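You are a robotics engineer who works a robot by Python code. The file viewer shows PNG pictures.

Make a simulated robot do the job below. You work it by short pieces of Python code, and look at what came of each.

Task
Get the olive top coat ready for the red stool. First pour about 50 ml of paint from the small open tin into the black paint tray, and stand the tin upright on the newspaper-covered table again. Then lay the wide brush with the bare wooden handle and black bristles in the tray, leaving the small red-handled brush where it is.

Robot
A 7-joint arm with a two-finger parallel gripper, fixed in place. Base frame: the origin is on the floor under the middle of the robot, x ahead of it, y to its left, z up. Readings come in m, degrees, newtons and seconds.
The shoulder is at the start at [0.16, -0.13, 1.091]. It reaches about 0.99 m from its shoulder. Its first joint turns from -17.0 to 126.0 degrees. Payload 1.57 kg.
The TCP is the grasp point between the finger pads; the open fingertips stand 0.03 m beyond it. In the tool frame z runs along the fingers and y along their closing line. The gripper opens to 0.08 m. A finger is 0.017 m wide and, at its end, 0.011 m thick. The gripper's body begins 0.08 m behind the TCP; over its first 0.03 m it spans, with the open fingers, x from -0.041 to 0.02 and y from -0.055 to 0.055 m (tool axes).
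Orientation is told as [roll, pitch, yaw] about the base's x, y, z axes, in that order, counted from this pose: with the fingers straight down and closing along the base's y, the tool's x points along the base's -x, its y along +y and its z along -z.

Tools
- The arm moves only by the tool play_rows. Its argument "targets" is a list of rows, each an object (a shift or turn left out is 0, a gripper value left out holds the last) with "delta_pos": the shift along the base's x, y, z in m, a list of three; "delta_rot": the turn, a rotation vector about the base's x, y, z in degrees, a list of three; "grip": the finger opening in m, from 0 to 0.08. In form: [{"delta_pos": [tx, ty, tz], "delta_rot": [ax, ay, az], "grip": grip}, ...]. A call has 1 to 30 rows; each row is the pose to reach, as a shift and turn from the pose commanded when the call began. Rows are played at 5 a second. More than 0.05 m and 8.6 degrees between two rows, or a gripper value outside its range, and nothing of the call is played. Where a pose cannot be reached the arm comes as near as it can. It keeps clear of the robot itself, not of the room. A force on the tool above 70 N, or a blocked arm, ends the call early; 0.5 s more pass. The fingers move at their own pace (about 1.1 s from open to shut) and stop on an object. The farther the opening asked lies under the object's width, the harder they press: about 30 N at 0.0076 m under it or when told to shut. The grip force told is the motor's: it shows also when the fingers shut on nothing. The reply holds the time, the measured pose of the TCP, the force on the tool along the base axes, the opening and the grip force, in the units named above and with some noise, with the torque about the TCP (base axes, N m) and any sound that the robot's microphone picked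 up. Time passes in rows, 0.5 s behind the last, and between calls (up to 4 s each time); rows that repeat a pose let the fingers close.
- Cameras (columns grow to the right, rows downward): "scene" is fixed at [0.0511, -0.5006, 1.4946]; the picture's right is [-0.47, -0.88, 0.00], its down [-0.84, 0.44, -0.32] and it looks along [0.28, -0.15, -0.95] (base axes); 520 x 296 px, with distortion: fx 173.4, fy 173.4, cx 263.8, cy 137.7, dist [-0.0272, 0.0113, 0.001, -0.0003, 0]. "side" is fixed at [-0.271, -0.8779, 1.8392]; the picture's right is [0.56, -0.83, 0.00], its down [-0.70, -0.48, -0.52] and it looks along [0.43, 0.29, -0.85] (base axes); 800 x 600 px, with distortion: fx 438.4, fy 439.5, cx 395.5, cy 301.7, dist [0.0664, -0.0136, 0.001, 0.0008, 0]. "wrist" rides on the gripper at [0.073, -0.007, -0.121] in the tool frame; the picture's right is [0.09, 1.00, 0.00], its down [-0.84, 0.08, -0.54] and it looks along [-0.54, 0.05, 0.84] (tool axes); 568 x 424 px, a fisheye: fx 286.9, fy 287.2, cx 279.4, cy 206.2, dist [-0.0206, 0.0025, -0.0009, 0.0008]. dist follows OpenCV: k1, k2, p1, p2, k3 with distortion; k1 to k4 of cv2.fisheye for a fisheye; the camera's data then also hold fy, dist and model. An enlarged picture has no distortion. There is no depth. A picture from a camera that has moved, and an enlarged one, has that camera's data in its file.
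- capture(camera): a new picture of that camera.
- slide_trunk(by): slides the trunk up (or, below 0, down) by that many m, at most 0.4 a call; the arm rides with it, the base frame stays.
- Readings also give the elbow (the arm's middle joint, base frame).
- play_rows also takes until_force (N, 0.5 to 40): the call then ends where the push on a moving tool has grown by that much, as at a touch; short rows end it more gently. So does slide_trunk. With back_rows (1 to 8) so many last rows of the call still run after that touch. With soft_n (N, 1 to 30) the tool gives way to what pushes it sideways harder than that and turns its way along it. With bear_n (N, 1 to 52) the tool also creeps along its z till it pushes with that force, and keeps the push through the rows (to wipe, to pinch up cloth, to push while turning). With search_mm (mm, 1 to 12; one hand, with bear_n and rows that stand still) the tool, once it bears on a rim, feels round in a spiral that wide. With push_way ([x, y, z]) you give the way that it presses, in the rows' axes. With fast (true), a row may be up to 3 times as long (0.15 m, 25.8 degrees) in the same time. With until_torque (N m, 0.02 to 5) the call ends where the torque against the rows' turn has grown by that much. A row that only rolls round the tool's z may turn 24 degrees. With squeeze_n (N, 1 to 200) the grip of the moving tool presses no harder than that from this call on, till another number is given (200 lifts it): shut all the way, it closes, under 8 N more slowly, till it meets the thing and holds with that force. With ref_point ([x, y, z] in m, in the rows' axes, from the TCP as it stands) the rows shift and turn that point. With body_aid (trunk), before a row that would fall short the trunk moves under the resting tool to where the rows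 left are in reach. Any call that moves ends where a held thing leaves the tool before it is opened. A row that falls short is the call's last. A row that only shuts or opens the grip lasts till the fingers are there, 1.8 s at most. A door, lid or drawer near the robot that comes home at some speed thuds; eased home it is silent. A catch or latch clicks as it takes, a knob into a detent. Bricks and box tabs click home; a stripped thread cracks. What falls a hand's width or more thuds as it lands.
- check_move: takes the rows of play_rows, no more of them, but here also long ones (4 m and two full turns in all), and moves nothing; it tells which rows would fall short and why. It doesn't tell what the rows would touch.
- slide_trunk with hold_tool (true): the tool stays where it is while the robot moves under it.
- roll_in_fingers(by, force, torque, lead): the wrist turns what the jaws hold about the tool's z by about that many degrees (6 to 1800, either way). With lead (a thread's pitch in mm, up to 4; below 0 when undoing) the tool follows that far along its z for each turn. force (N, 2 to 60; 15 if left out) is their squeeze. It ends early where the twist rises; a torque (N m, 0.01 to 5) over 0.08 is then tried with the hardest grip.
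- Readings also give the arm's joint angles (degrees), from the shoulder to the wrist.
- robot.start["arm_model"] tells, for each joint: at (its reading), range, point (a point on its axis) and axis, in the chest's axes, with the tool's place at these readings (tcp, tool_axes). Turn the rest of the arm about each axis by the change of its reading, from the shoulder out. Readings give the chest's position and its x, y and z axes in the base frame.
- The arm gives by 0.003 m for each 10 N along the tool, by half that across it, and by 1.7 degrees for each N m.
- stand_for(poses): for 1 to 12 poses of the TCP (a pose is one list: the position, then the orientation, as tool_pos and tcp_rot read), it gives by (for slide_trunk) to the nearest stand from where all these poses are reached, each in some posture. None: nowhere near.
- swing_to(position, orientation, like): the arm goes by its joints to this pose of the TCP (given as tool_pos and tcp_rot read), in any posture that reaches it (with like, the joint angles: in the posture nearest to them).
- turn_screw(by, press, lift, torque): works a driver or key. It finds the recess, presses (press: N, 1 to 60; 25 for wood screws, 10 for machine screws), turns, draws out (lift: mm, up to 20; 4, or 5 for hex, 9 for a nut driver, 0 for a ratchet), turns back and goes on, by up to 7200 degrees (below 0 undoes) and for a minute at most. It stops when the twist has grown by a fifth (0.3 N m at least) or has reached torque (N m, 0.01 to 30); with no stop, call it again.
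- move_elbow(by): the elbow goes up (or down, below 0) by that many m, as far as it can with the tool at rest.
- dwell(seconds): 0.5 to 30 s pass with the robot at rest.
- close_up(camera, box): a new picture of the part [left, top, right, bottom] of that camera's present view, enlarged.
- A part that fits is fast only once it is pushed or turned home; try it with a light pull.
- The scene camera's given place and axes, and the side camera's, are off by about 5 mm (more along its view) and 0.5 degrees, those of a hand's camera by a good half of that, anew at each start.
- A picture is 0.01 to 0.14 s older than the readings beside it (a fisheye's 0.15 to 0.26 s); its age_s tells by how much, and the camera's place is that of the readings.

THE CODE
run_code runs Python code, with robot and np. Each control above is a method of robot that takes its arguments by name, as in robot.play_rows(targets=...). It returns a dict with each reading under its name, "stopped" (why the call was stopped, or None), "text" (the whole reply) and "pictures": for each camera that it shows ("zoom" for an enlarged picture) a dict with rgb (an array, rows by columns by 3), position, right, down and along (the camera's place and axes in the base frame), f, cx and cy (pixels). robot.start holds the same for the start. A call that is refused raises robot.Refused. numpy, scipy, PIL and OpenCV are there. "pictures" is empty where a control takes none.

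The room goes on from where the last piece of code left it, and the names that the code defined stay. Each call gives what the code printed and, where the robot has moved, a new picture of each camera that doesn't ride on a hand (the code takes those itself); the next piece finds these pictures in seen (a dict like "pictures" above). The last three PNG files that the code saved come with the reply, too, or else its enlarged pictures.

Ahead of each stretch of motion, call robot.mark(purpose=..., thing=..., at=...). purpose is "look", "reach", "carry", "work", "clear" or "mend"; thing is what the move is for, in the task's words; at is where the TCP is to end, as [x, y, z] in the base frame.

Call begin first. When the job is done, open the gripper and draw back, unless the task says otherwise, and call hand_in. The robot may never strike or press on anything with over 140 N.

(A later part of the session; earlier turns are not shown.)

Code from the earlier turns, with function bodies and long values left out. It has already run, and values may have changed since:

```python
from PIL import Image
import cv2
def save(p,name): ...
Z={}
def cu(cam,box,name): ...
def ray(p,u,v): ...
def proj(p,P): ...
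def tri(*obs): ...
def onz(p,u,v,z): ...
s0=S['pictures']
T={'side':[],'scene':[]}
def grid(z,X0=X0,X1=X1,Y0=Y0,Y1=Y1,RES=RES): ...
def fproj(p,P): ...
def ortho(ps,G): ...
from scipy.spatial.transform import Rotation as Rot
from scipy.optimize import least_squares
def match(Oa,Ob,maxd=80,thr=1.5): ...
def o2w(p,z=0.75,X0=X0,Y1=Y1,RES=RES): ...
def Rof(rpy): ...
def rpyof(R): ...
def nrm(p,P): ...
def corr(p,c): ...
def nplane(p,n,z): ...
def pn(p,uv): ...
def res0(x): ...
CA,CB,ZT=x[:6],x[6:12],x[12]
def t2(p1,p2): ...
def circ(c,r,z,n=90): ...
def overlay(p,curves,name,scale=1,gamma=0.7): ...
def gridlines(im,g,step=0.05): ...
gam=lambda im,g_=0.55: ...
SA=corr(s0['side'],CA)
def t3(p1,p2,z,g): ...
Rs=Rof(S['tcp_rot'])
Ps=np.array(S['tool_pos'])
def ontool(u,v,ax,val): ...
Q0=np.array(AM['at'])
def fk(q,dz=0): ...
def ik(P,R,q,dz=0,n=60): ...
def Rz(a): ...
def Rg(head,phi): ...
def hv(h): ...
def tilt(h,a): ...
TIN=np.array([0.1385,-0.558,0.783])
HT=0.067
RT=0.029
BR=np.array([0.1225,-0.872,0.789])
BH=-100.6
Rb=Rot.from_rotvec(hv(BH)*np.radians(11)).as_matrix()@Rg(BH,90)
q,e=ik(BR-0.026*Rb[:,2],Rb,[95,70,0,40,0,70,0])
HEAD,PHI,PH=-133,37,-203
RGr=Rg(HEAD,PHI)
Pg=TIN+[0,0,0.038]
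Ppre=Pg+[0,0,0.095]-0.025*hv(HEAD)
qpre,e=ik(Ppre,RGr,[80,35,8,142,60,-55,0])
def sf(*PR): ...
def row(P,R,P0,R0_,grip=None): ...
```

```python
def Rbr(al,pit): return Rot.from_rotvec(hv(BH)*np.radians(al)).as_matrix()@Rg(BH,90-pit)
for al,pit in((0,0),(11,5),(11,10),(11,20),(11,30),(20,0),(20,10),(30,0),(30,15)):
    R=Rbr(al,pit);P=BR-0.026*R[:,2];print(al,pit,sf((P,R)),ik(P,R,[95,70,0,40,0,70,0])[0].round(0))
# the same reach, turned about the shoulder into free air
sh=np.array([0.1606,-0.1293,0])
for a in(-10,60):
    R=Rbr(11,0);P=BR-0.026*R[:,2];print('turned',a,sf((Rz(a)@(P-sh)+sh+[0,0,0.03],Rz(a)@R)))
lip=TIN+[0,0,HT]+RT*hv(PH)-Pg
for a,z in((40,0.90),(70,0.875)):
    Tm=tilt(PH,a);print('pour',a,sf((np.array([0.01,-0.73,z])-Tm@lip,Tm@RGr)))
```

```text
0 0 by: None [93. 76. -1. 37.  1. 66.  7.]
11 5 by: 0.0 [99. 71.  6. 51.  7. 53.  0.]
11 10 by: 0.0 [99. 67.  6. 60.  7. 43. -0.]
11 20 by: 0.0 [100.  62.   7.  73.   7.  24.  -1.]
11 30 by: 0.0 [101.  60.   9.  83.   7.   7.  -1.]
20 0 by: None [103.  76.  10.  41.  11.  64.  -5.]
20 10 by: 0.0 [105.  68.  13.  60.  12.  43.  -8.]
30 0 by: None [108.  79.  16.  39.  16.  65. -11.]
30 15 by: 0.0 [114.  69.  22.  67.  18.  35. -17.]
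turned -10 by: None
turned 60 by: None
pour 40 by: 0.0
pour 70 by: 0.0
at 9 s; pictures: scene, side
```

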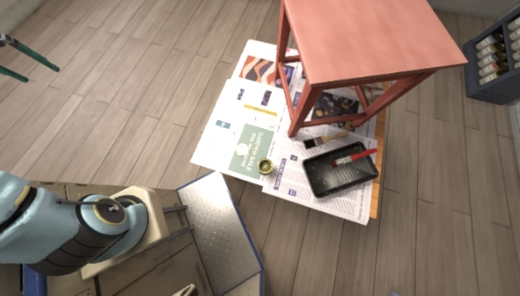

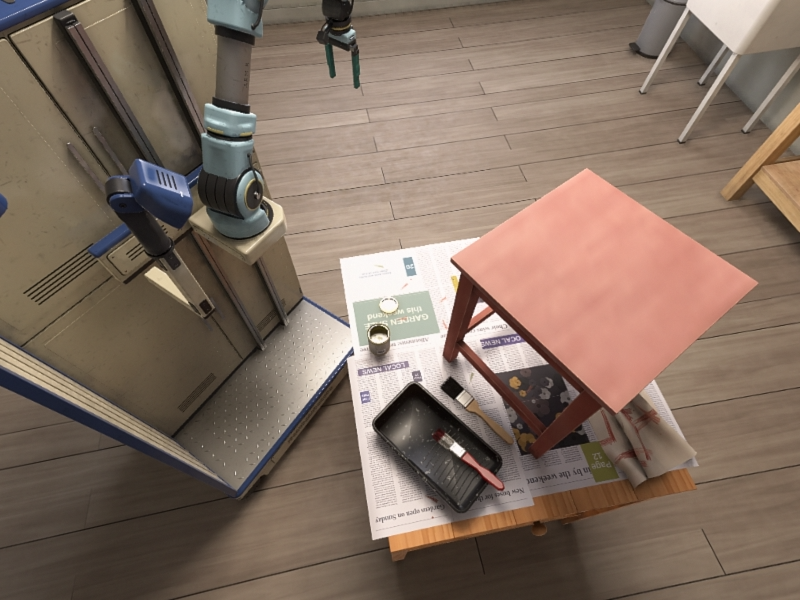

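```python
Ppre=Pg+[0,0,0.09]-0.018*hv(HEAD)
qpre,e=ik(Ppre,RGr,[81,35,12,142,64,-56,0]);print(qpre.round(1))
fl_=lambda v:[float(a) for a in v]
robot.mark(purpose='reach',thing='small open tin',at=fl_(Pg))
r=robot.swing_to(position=fl_(Ppre),orientation=fl_(rpyof(RGr)),like=fl_(qpre));print(r['text'])
W1r=robot.capture(camera='wrist');W1=W1r['pictures']['wrist'];print(W1r['text'])
Image.fromarray(cv2.resize(np.asarray(W1['rgb']),None,fx=2,fy=2,interpolation=cv2.INTER_CUBIC)).save('w.png')
cu('side',[340,250,460,360],'pre_side')
```

```text
[ 78.7  34.6  11.4 144.5  66.3 -58.3  -4.8]
time: 13.2
tool_pos: [0.1495, -0.545, 0.9099]
tcp_rot: [-0.1, -52.9, -133.1]
wrist_force: [0.9, -0.7, -0.5]
moment: [0.01, -0.03, 0.02]
width: 0.0798
grip_force: 0.0
joint angles: [80.2, 34.9, 13.2, 144.6, 66.5, -59.3, -5.1]
elbow: [0.2142, -0.3871, 1.4003]
trunk travel left (down, up): [-0.666, 0.124]
chest position: [0.1603, 0.0002, 1.0906]
chest axes: [[1.0, -0.0001, -0.0003], [0.0001, 1.0, 0.0003], [0.0003, -0.0003, 1.0]]
taken
pre_side (602, 800, 3) 2407.2 375.3 282.8
at 13 s; pictures: scene, side, w.png, pre_side.png
```

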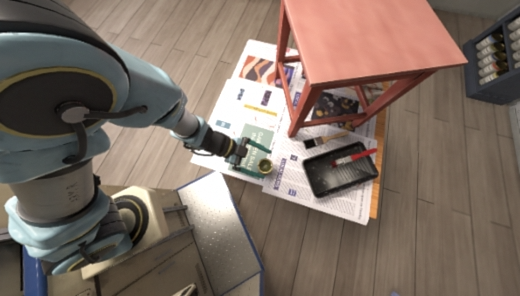

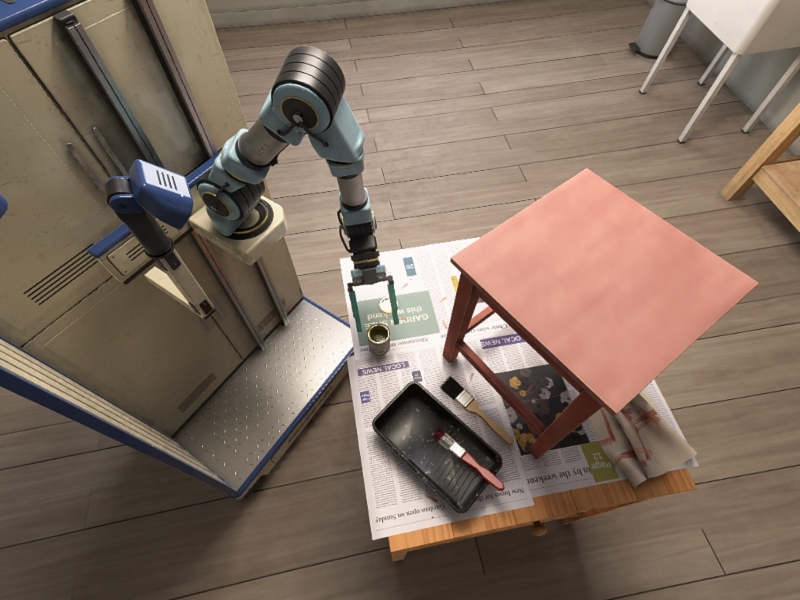

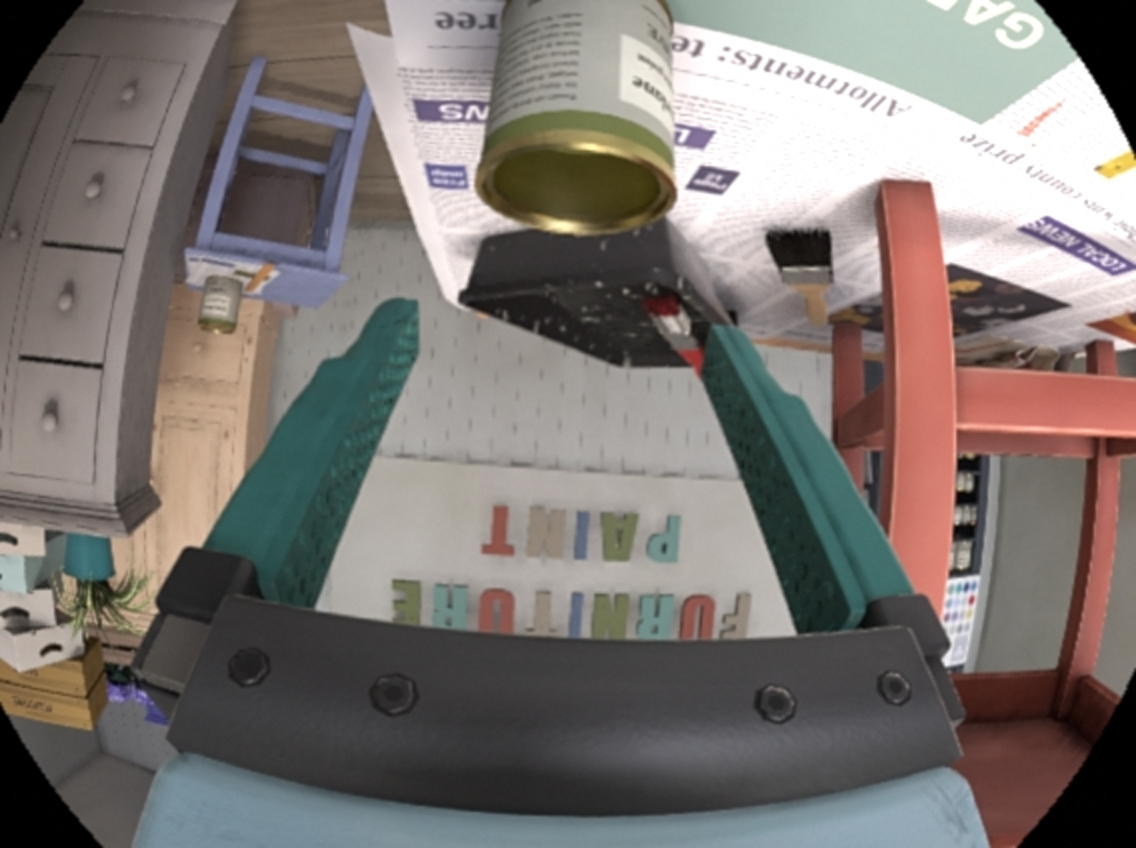

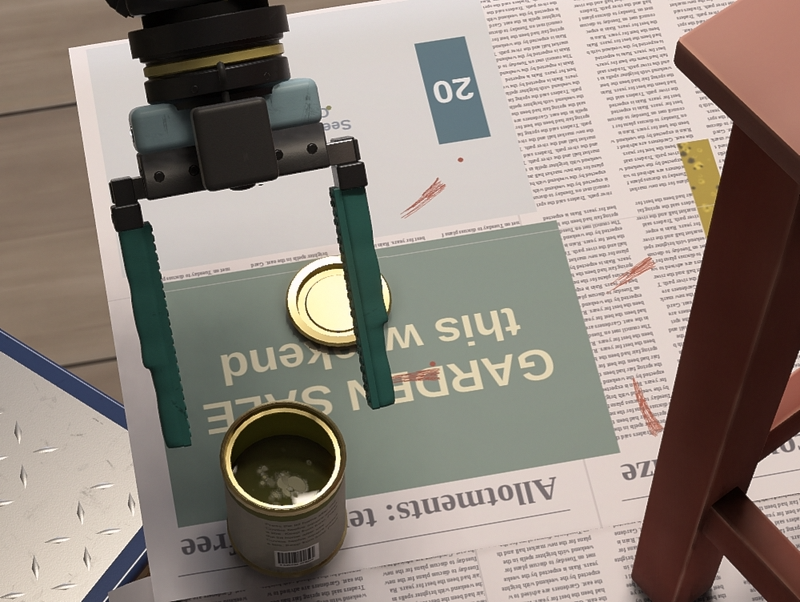

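```python
def tipsw(P,R,w=0.08): return P+np.array([[sx*0.0085,sy*yy,0.03] for sy in(1,-1) for yy in (w/2,w/2+0.011) for sx in (1,-1)])@R.T
d=robot.dwell(seconds=2);print(d['mean force'],d['tool_pos'],d['tcp_rot'],Ppre)
F_empty=d['mean force']
Pn=(np.array(d['tool_pos'])+r['tool_pos'])/2;Rn=Rof(d['tcp_rot'])
cu('scene',[228,128,292,184],'pre_scene')
cur=[circ(TIN,0.029,0.8495),tipsw(Pn,Rn),circ(TIN,0.029,0.783),np.array([[0.2056,-0.7132,0.7828],[0.1978,-0.7364,0.7836],[0.106,-0.959,0.79],[0.1445,-0.753,0.79],[-0.0548,-0.6732,0.8315],[0.0878,-0.6965,0.8331],[-0.0965,-0.93,0.8339]])]
wz=robot.close_up(camera='wrist',box=[180,0,480,215])['pictures']['zoom'];print({a:b for a,b in wz.items() if a!='rgb'})
overlay(wz,cur,'a.png',2,1);overlay(corr(Z['pre_side'],CA),cur,'b.png',1.5,0.8);overlay(corr(Z['pre_scene'],CB),cur,'c.png',2.5,0.8)
```

```text
[-0.13, 0.0, -0.14] [0.1507, -0.544, 0.9099] [-0.1, -52.9, -133.0] [ 0.1508 -0.5448  0.911 ]
pre_scene (295, 520, 3) 911.8 279.8 51.2
{'position': array([ 0.2412, -0.4368,  0.9258]), 'right': array([ 0.7644, -0.6404, -0.074 ]), 'down': array([ 0.0088, -0.1045,  0.9945]), 'along': array([-0.6447, -0.7609, -0.0742]), 'f': 356.3, 'cx': 161.7, 'cy': 485.6, 'age_s': 0.181}
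at 15 s; pictures: scene, side, a.png, b.png, c.png
```

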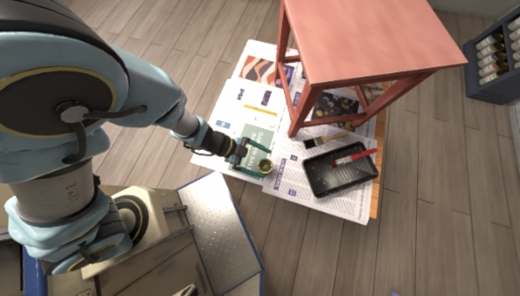

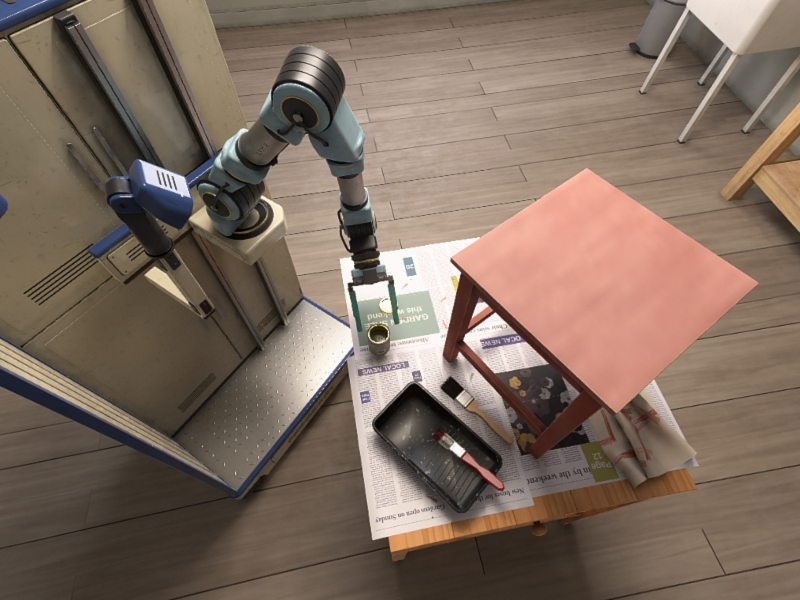

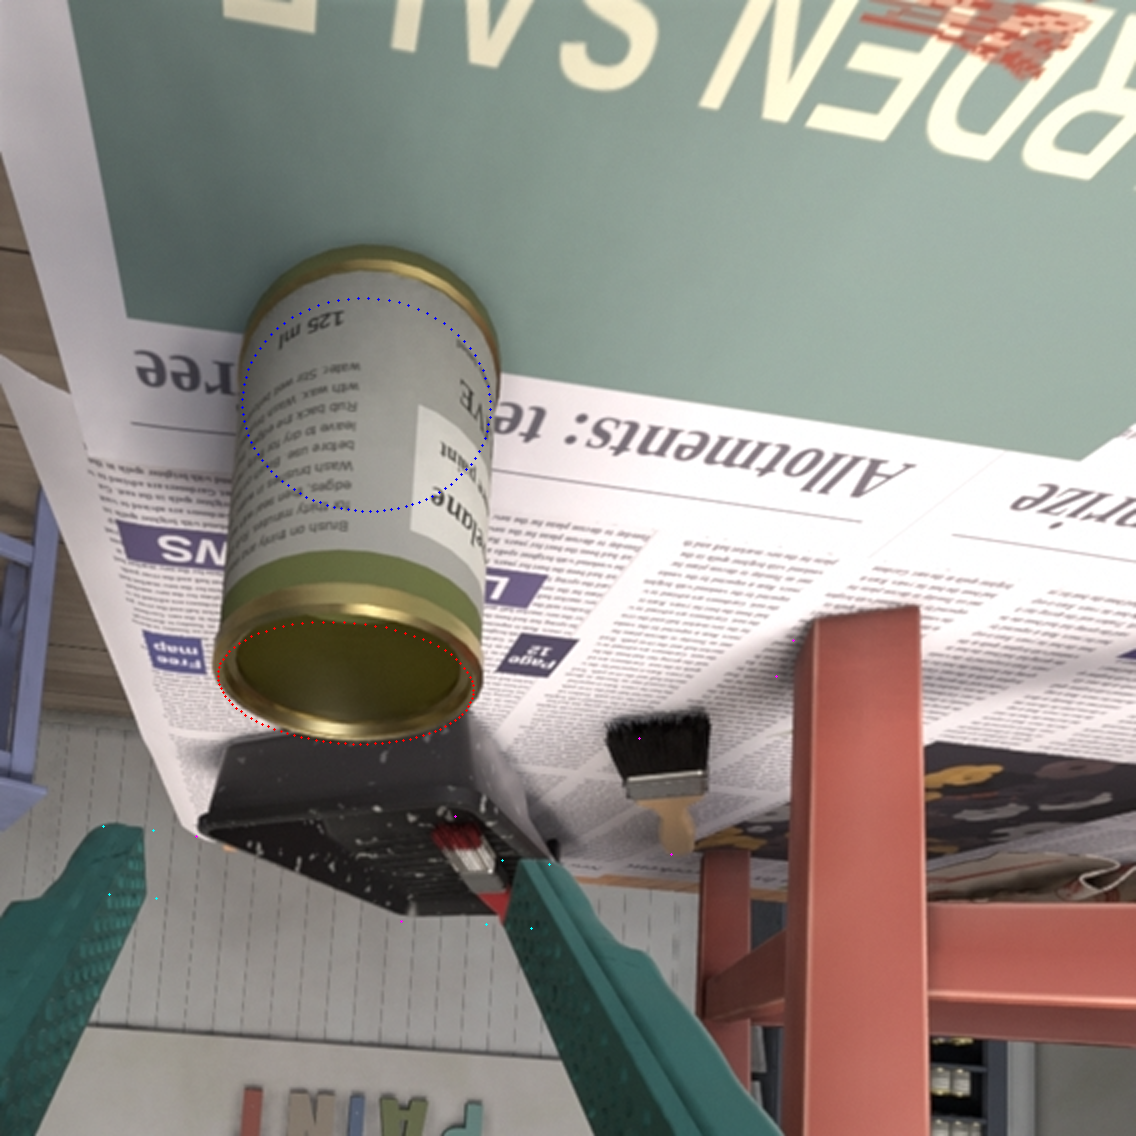

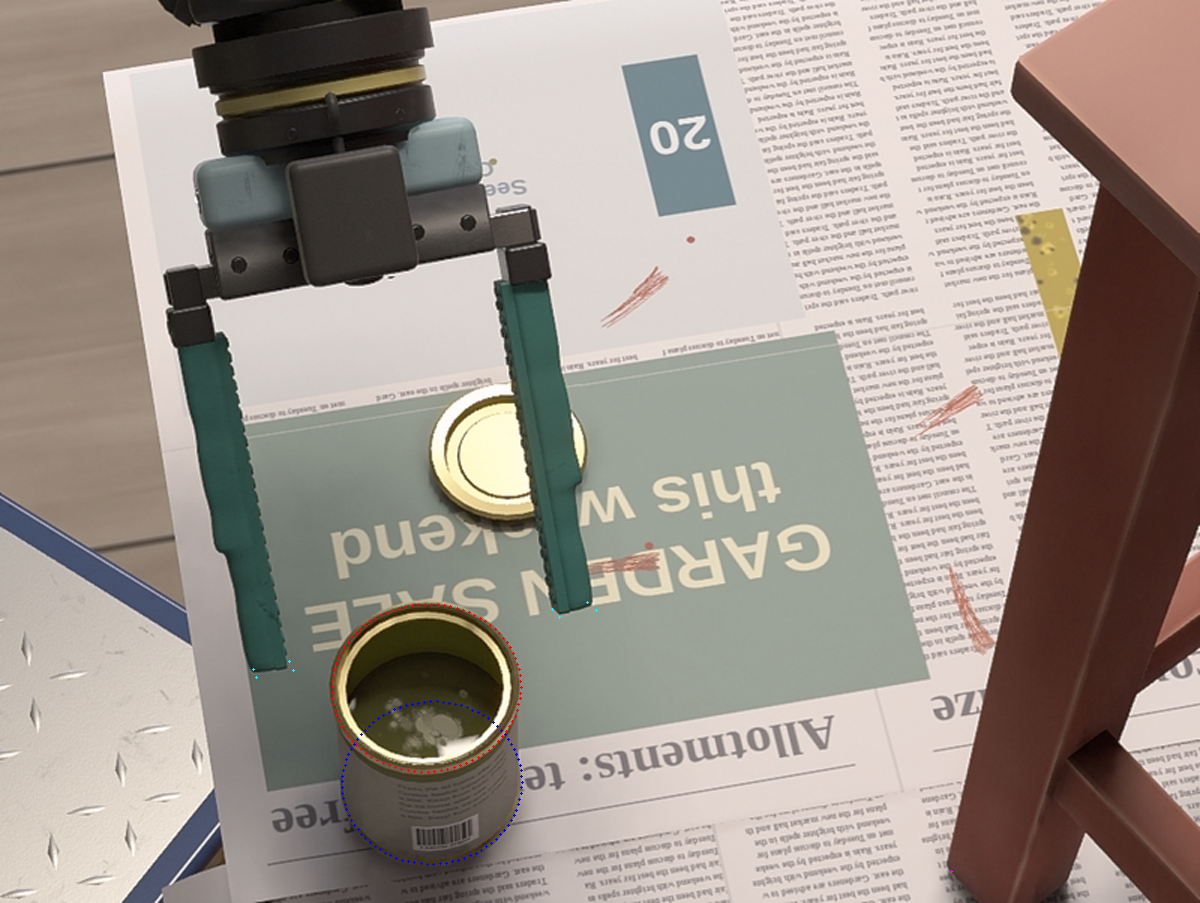

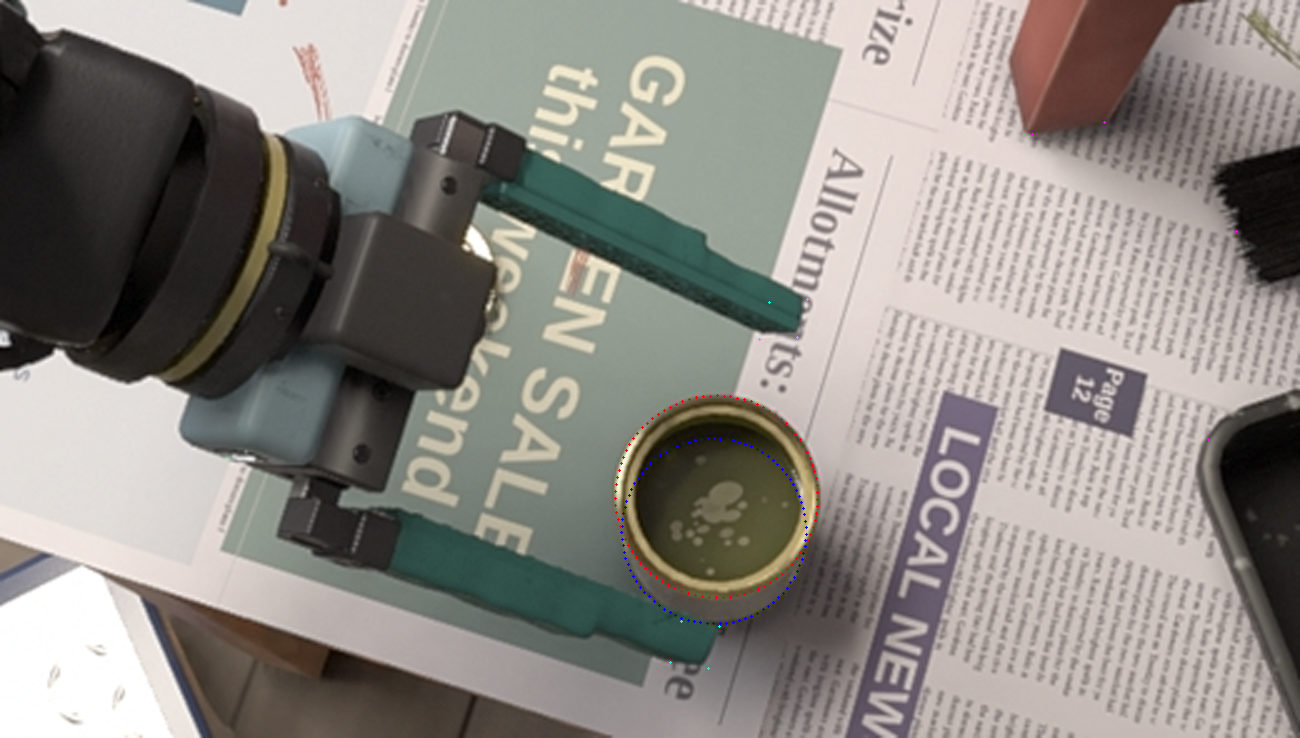

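```python
Ow=ortho([wz],grid(0.777));Oa2=ortho([corr(p,CA) for p in T['side']],grid(0.777))
pw,ps,Hh=match(Ow,Oa2,60,2.0);print(len(pw),pw.min(0),pw.max(0))
nw=nrm(wz,o2w(pw,0.777));ns=nrm(SA,o2w(ps,0.777))
# fingertips (seen from above) at this pose, and stool rail corner for the hand camera
tp=Pn+np.array([[-0.0085,0.0455,0.03],[-0.0085,-0.0455,0.03]])@Rn.T
print(fproj(corr(Z['pre_side'],CA),tp)*1.5,fproj(corr(Z['pre_scene'],CB),tp)*2.5)
ga2=pn(Z['pre_side'],np.array([[576,611],[271,671]])/1.5);gb2=pn(Z['pre_scene'],np.array([[802,314],[711,642]])/2.5)
tpw=Pn+np.array([[0.0085,0.0455,0.03],[0.0085,-0.0455,0.03]])@Rn.T
gw2=pn(wz,np.array([[535,860],[121,825]])/2)
sigw=np.array([.002,.002,.003,.003,.003,.003])
def res1(x):
    A=corr(s0['side'],x[:6]);B=corr(s0['scene'],x[6:12]);zt=x[12];W=corr(wz,x[13:19])
    r=[res0(x[:13]),(nrm(W,nplane(A,ns,zt))-nw).ravel()/0.003,(nrm(A,tp)-ga2).ravel()/0.0012,(nrm(B,tp)-gb2).ravel()/0.002,(nrm(W,tpw)-gw2).ravel()/0.015,x[13:19]/sigw]
    return np.concatenate(r)
sol=least_squares(res1,np.r_[CA,CB,ZT,np.zeros(6)],loss='soft_l1');x1=sol.x;cov=np.linalg.inv(sol.jac.T@sol.jac)
print(x1,np.sqrt(np.diag(cov)),sol.cost);print(sol.fun[-18:].round(1),sol.fun[800:858].round(1),np.std(sol.fun[858:-18]))
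CA0,CB0=CA.copy(),CB.copy()
CA,CB,ZT,CW=x1[:6],x1[6:12],x1[12],x1[13:]
for n,p1,p2 in [('tin top',(609,372),(600,440)),('wide ferrule h',(558,881),(571,915)),('wide end',(517,1098),(527,1130)),('rimNW',(250,592),(237,648)),('rimSE',(435,1097),(421,1166))]: print(n,*t2(p1,p2))
```

```text
365 [312.4131 353.0419] [ 815.8644 1112.5942]
[[577.371  612.9478]
 [274.3797 673.3163]] [[801.0223 317.2761]
 [712.6747 646.2725]]
[ 0.0017 -0.0034  0.0032  0.0029  0.0073  0.0029  0.0018  0.0006 -0.0087
 -0.0042  0.0041 -0.0054  0.7801 -0.0006 -0.0005  0.0084 -0.0007 -0.0018
  0.0035] [0.0015 0.0013 0.0022 0.001  0.0011 0.0011 0.001  0.0008 0.001  0.0009
 0.0011 0.0012 0.0013 0.0006 0.0011 0.0007 0.001  0.0014 0.0007] 45.79833680760495
[-0.  -0.2  0.6 -0.2  0.   0.6  0.6  0.9  0.4 -0.3 -0.1 -0.2 -0.3 -0.3
  2.8 -0.2 -0.6  1.2] [-0.5 -0.1 -0.7 -0.  -0.   0.  -0.3 -0.   0.2  0.1  0.1  0.2  0.2 -1.
  0.5 -0.9 -0.1 -0.2  0.  -0.1 -1.3 -0.2 -1.3 -1.2 -0.2  0.3  1.2  0.6
  0.3  0.1 -0.1  0.1  0.3 -0.3  0.1  0.2  0.3 -0.2  0.1 -0.1  0.1 -0.1
 -0.2  0.1 -0.2  0.1  0.4 -0.9  0.5  0.5  1.2  0.5  0.4  0.2 -1.2 -0.7
  0.7 -0.9] 0.28681747969212223
tin top [ 0.1391 -0.558   0.846 ] 0.0002
wide ferrule h [ 0.1305 -0.8345  0.7924] 0.0009
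wide end [ 0.1064 -0.9595  0.7905] 0.0004
rimNW [-0.055  -0.6737  0.8288] 0.0001
rimSE [ 0.0463 -0.9553  0.8289] 0.0003
at 15 s; pictures: none, as the robot has not moved
```

```python
SA=corr(s0['side'],CA);SB=corr(s0['scene'],CB)
TIN=np.array([0.1388,-0.558,0.780]);Pg=TIN+[0,0,0.038]
Pc,Rc=Ppre.copy(),RGr.copy()
def rows(path): return [row(p[0],p[1],Pc,Rc,p[2] if len(p)>2 else None) for p in path]
def chk(path): return robot.check_move(targets=rows(path))['text']
def play(path,**kw):
    global Pc,Rc
    r=robot.play_rows(targets=rows(path),**kw)
    if r['stopped'] is None: Pc,Rc=np.array(path[-1][0]),np.array(path[-1][1])
    else: Pc,Rc=np.array(r['tool_pos']),Rof(r['tcp_rot'])
    print('\n'.join(l for l in r['text'].split('\n') if not l.startswith('chest')));print('cmd',Pc,rpyof(Rc).round(1),'stopped',r['stopped']);return r
ease=lambda n:(1-np.cos(np.pi*np.arange(1,n+1)/n))/2
path=[(Ppre+(Pg-Ppre)*s,RGr) for s in ease(8)]
L0=np.array([0.015,-0.733,0])
lip=TIN+[0,0,HT]+RT*hv(PH)-Pg
def pourpose(a,z): Tm=tilt(PH,a);return (L0+[0,0,z]-Tm@lip,Tm@RGr)
print(chk([path[-1],(Pg+[0,0,0.075],RGr),pourpose(28,0.91),pourpose(45,0.895),pourpose(72,0.875)]))
```

```text
every row is in reach
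at 15 s; pictures: scene, side
```

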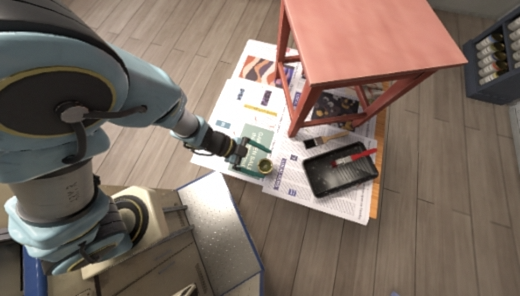

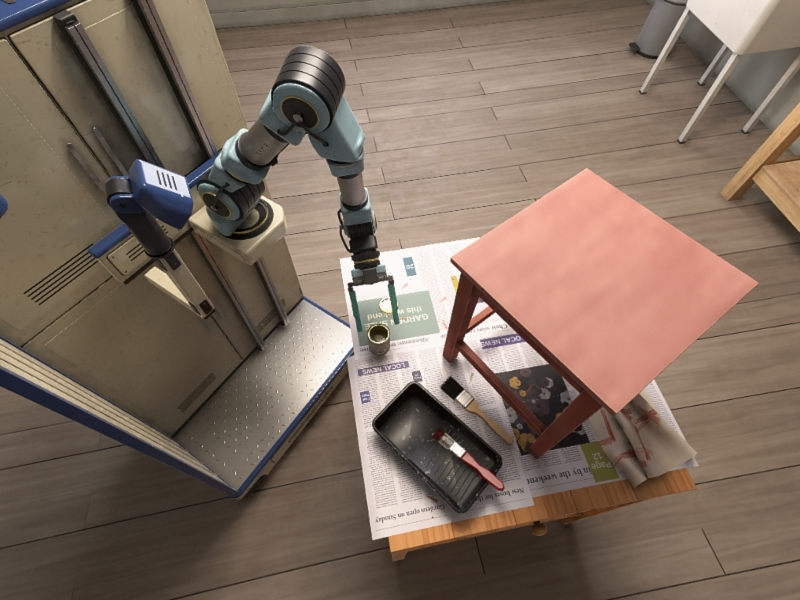

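```python
robot.mark(purpose='reach',thing='small open tin',at=fl_(Pg))
r=play(path+[(Pg,RGr,0.045)],squeeze_n=22)
Pgm,Rgm=np.array(r['tool_pos']),Rof(r['tcp_rot'])
W2=robot.capture(camera='wrist')['pictures']['wrist']
cur=[circ(TIN,0.029,0.847),tipsw(Pgm,Rgm,r['width']),circ(TIN,0.029,0.780)]
overlay(corr(W2,CW),cur,'w.png',2,1)
cu('side',[345,305,415,365],'gr_side');overlay(corr(Z['gr_side'],CA),cur,'gr_side.png',1,0.8)
```

```text
time: 19.2
tool_pos: [0.1384, -0.5589, 0.8178]
tcp_rot: [-0.5, -53.0, -132.8]
wrist_force: [-0.4, -0.1, -0.2]
moment: [-0.03, 0.01, -0.04]
width: 0.0545
grip_force: 17.8
joint angles: [81.1, 51.9, 10.2, 138.9, 56.6, -65.3, 4.9]
elbow: [0.2192, -0.4674, 1.3092]
joints allow a turn about the tool's z of: [190.0, -340.0]
trunk travel left (down, up): [-0.666, 0.124]
cmd [ 0.1388 -0.558   0.818 ] [   0.  -53. -133.] stopped None
gr_side (602, 800, 3) 4418.5 556.2 -33.4
at 19 s; pictures: scene, side, w.png, gr_side.png
```

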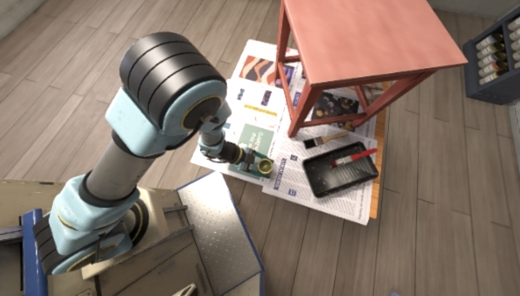

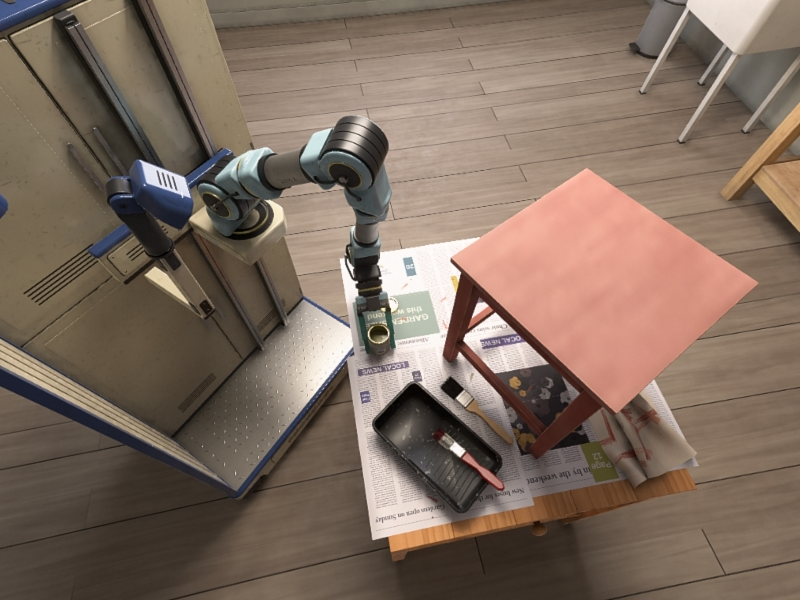

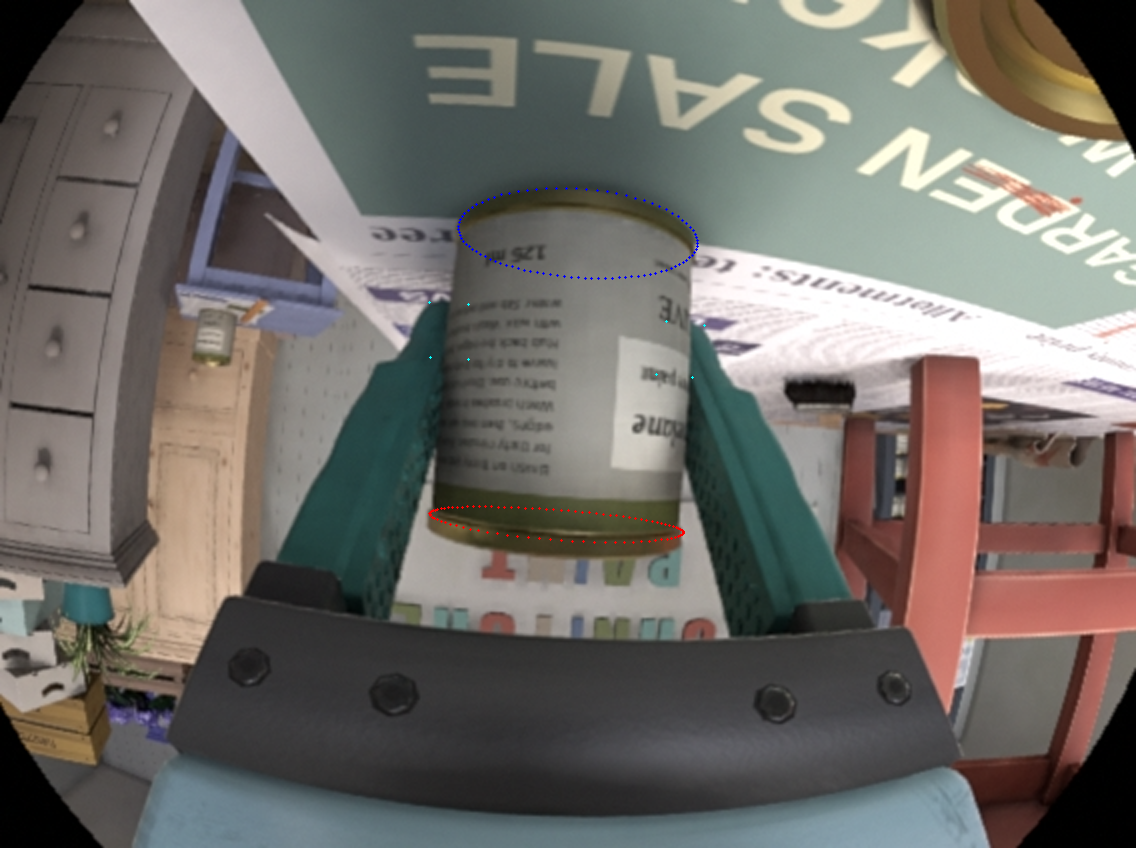

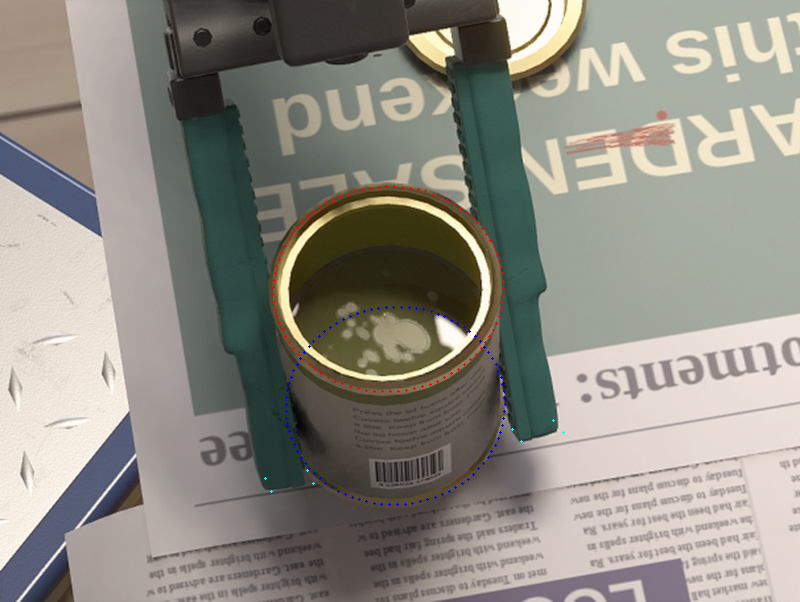

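```python
HT=0.0685;lip=TIN+[0,0,HT]+RT*hv(PH)-Pg;L0=np.array([0.010,-0.738,0])
def vrem(a,Ri=0.026,Rl=0.026,H=0.068,fl0=0.003):
    xs=np.linspace(-Ri,Ri,801);h=np.clip(H-(Rl-xs)*np.tan(np.radians(a))-fl0,0,H-fl0)
    return np.sum(2*np.sqrt(np.maximum(Ri**2-xs**2,0))*h)*(xs[1]-xs[0])*1e6
for Ri,Rl,H in((0.026,0.026,0.068),(0.026,0.0245,0.067),(0.0275,0.0275,0.068),(0.0275,0.0245,0.067),(0.0245,0.0245,0.068)):
    V0=np.pi*Ri**2*(0.041-0.003)*1e6
    print(Ri,Rl,round(V0),[(a,round(V0-vrem(a,Ri,Rl,H))) for a in(40,45,50,55,60,63,66,68,70,72,75)])
def body(P,R,w=0.056,tin=True):
    pts=[np.array([[sx*0.0085,sy*yy,zz] for sy in(1,-1) for yy in(w/2,w/2+(0.011 if zz>0.005 else 0.015)) for sx in(1,-1)]) for zz in np.linspace(-0.08,0.03,12)]
    pts=P+np.vstack(pts)@R.T
    if not tin:return pts
    t=np.vstack([circ(TIN,0.0293,TIN[2]+z,36) for z in(0,0.034,HT)]);return pts,P+(t-Pg)@RGr@R.T
for a,z in((25,0.912),(35,0.90),(45,0.89),(55,0.882),(65,0.875),(72,0.872)):
    P,R=pourpose(a,z);f,t=body(P,R);print(a,P,'finger low',f[f[:,2].argmin()],'tin low',t[t[:,2].argmin()],'cam',P+R@[0.085,-0.007,-0.13],'wrist',P-0.225*R[:,2])
```

```text
0.026 0.026 81 [(40, -11), (45, -2), (50, 8), (55, 21), (60, 33), (63, 40), (66, 47), (68, 51), (70, 55), (72, 59), (75, 64)]
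0.026 0.0245 81 [(40, -12), (45, -3), (50, 7), (55, 19), (60, 31), (63, 37), (66, 44), (68, 48), (70, 52), (72, 56), (75, 61)]
0.0275 0.0275 90 [(40, -9), (45, 1), (50, 14), (55, 28), (60, 41), (63, 48), (66, 55), (68, 60), (70, 64), (72, 68), (75, 73)]
0.0275 0.0245 90 [(40, -13), (45, -3), (50, 8), (55, 21), (60, 34), (63, 41), (66, 48), (68, 52), (70, 56), (72, 60), (75, 66)]
0.0245 0.0245 72 [(40, -12), (45, -5), (50, 4), (55, 15), (60, 26), (63, 33), (66, 39), (68, 43), (70, 47), (72, 50), (75, 55)]
25 [ 0.0461 -0.7533  0.8966] finger low [ 0.0181 -0.7462  0.8559] tin low [ 0.0358 -0.7506  0.8498] cam [ 0.1386 -0.6318  0.9256] wrist [ 0.1106 -0.5973  1.0453]
35 [ 0.048  -0.7541  0.8916] finger low [ 0.0269 -0.7499  0.8466] tin low [ 0.0454 -0.7547  0.8437] cam [ 0.1354 -0.6304  0.9268] wrist [ 0.0888 -0.588   1.0378]
45 [ 0.0487 -0.7544  0.8889] finger low [ 0.0351 -0.7534  0.8409] tin low [ 0.0538 -0.7583  0.8414] cam [ 0.13   -0.6281  0.9291] wrist [ 0.0666 -0.5786  1.0281]
55 [ 0.0483 -0.7543  0.8883] finger low [ 0.0426 -0.7566  0.8387] tin low [ 0.0609 -0.7613  0.8425] cam [ 0.1229 -0.6251  0.9322] wrist [ 0.0446 -0.5693  1.0163]
65 [ 0.0467 -0.7536  0.8884] finger low [ 0.049  -0.7593  0.8388] tin low [ 0.0664 -0.7636  0.8458] cam [ 0.114  -0.6213  0.9348] wrist [ 0.0236 -0.5604  1.0013]
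72 [ 0.045  -0.7528  0.8902] finger low [ 0.0527 -0.7609  0.8415] tin low [ 0.0693 -0.7648  0.8506] cam [ 0.1069 -0.6183  0.9375] wrist [ 0.0099 -0.5545  0.9904]
at 19 s; pictures: none, as the robot has not moved
```

```python
def bez(cp,s):
    cp=[np.array(c,float) for c in cp]
    while len(cp)>1: cp=[a*(1-s)+b*s for a,b in zip(cp,cp[1:])]
    return cp[0]
sm=lambda s,a=0,b=1:(lambda u:u*u*(3-2*u))(np.clip((s-a)/(b-a),0,1))
P35,R35=pourpose(35,0.90)
cp=[Pg,Pg+[0,0,0.085],Pg+(P35-Pg)*[0.25,0.25,0]+[0,0,0.10],P35]
path=[(bez(cp,s),tilt(PH,35*np.clip((s-0.3)/0.7,0,1)**1.5)@RGr) for s in ease(20)]
for p in path[::2]:
    f,t=body(*p);print(p[0],f[:,2].min().round(3),t[:,2].min().round(3),t[:,1].min().round(3))
c=chk(path);print(c)
if 'every row' in c:
    robot.mark(purpose='carry',thing='small open tin',at=fl_(P35))
    r=play(path)
    d=robot.dwell(seconds=4);F35=d['mean force'];print(F35,F_empty)
    def look(name,box=[375,365,465,445]):
        global Wl
        Wl=robot.capture(camera='wrist')['pictures']['wrist']
        cur=[Pc+(circ(TIN,0.029,z)-Pg)@RGr@Rc.T for z in(TIN[2]+HT,TIN[2])]
        overlay(corr(Wl,CW),cur,'w.png',2,0.8)
        cu('side',box,name);overlay(corr(Z[name],CA),cur[:1],name+'.png',1.3,0.7)
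    look('p35')
```

```text
[ 0.1388 -0.558   0.8196] 0.795 0.782 -0.587
[ 0.1386 -0.5584  0.8313] 0.806 0.793 -0.588
[ 0.1373 -0.5613  0.8509] 0.826 0.813 -0.591
[ 0.1333 -0.57    0.8725] 0.848 0.835 -0.599
[ 0.125  -0.5878  0.8903] 0.864 0.851 -0.618
[ 0.1116 -0.6167  0.9008] 0.87 0.859 -0.648
[ 0.0941 -0.6546  0.9034] 0.867 0.859 -0.688
[ 0.075  -0.6957  0.9005] 0.86 0.854 -0.731
[ 0.0587 -0.7309  0.8956] 0.852 0.848 -0.767
[ 0.0492 -0.7514  0.8921] 0.847 0.844 -0.788
every row is in reach
time: 23.7
tool_pos: [0.0469, -0.7546, 0.8916]
tcp_rot: [39.7, -32.7, -160.9]
wrist_force: [-0.4, -0.5, -0.8]
moment: [-0.01, 0.02, 0.0]
width: 0.0545
grip_force: 18.2
joint angles: [112.4, 44.4, 16.8, 116.9, 19.6, -32.1, 21.5]
elbow: [0.0552, -0.4211, 1.3538]
joints allow a turn about the tool's z of: [160.0, -340.0]
trunk travel left (down, up): [-0.666, 0.124]
cmd [ 0.048  -0.7541  0.8916] [  39.7  -32.4 -160.9] stopped None
[-0.08, -0.03, -1.43] [-0.13, 0.0, -0.14]
p35 (602, 800, 3) 3341.4 214.1 -479.6
at 28 s; pictures: scene, side, w.png, p35.png
```

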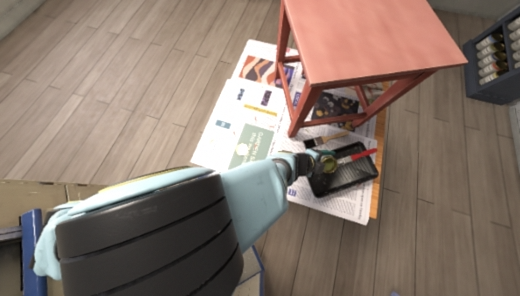

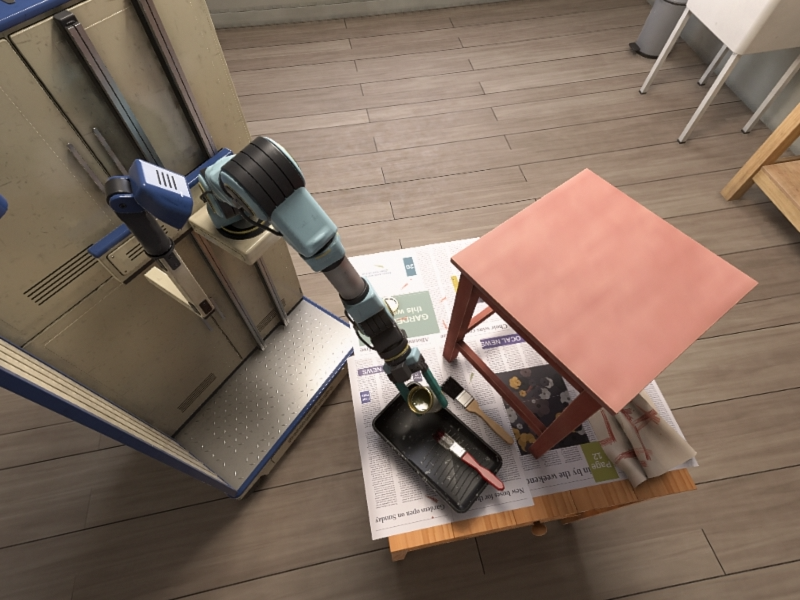

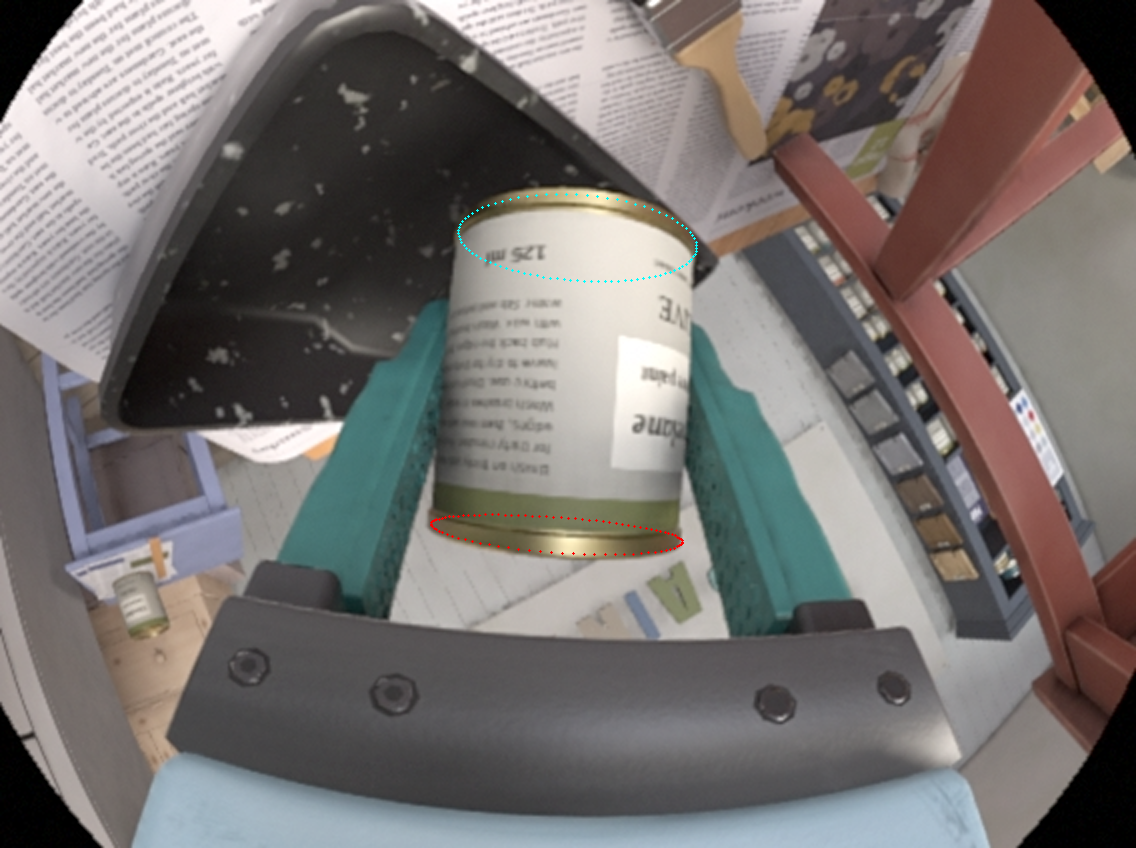

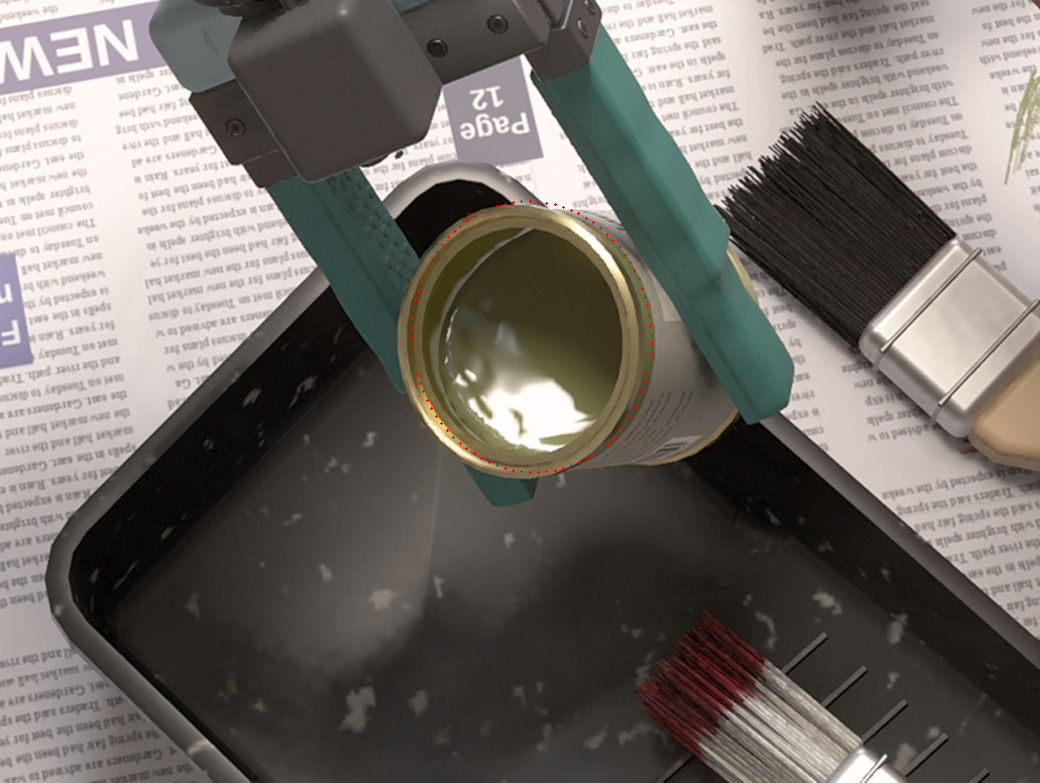

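```python
F0s=[robot.dwell(seconds=6)['mean force'] for _ in range(2)];print(F0s)
zof=lambda a:np.interp(a,[35,45,55,65,72,80],[0.90,0.89,0.882,0.875,0.872,0.872])
path=[pourpose(a,zof(a)) for a in np.r_[36,38,41,44,47,49.5,51.5,np.linspace(53,62,10)]]
c=chk(path+[pourpose(72,zof(72))]);print(c)
if 'every row' in c:
    robot.mark(purpose='work',thing='pour paint from the small open tin into the black paint tray',at=fl_(pourpose(68,zof(68))[0]))
    r=play(path)
    look('p62a')
    F62=[robot.dwell(seconds=4)['mean force'] for _ in range(3)];print(F62)
    look('p62b')
```

```text
[[-0.06, 0.06, -1.4], [0.13, -0.03, -1.27]]
every row is in reach
time: 43.4
tool_pos: [0.0485, -0.7535, 0.8882]
tcp_rot: [57.7, -11.5, -167.7]
wrist_force: [0.0, 0.1, -1.4]
moment: [-0.02, 0.01, -0.01]
width: 0.0543
grip_force: 17.6
joint angles: [118.1, 47.3, 13.9, 118.2, -22.2, -40.5, 72.1]
elbow: [0.0171, -0.4199, 1.334]
joints allow a turn about the tool's z of: [100.0, -350.0]
trunk travel left (down, up): [-0.666, 0.124]
cmd [ 0.0473 -0.7538  0.8884] [  57.7  -11.1 -167.8] stopped None
p62a (602, 800, 3) 3341.4 214.1 -479.6
[[0.1, -0.04, -1.12], [-0.05, 0.18, -1.04], [0.02, -0.04, -1.15]]
p62b (602, 800, 3) 3341.4 214.1 -479.6
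at 57 s; pictures: scene, side, p62a.png, w.png, p62b.png
```

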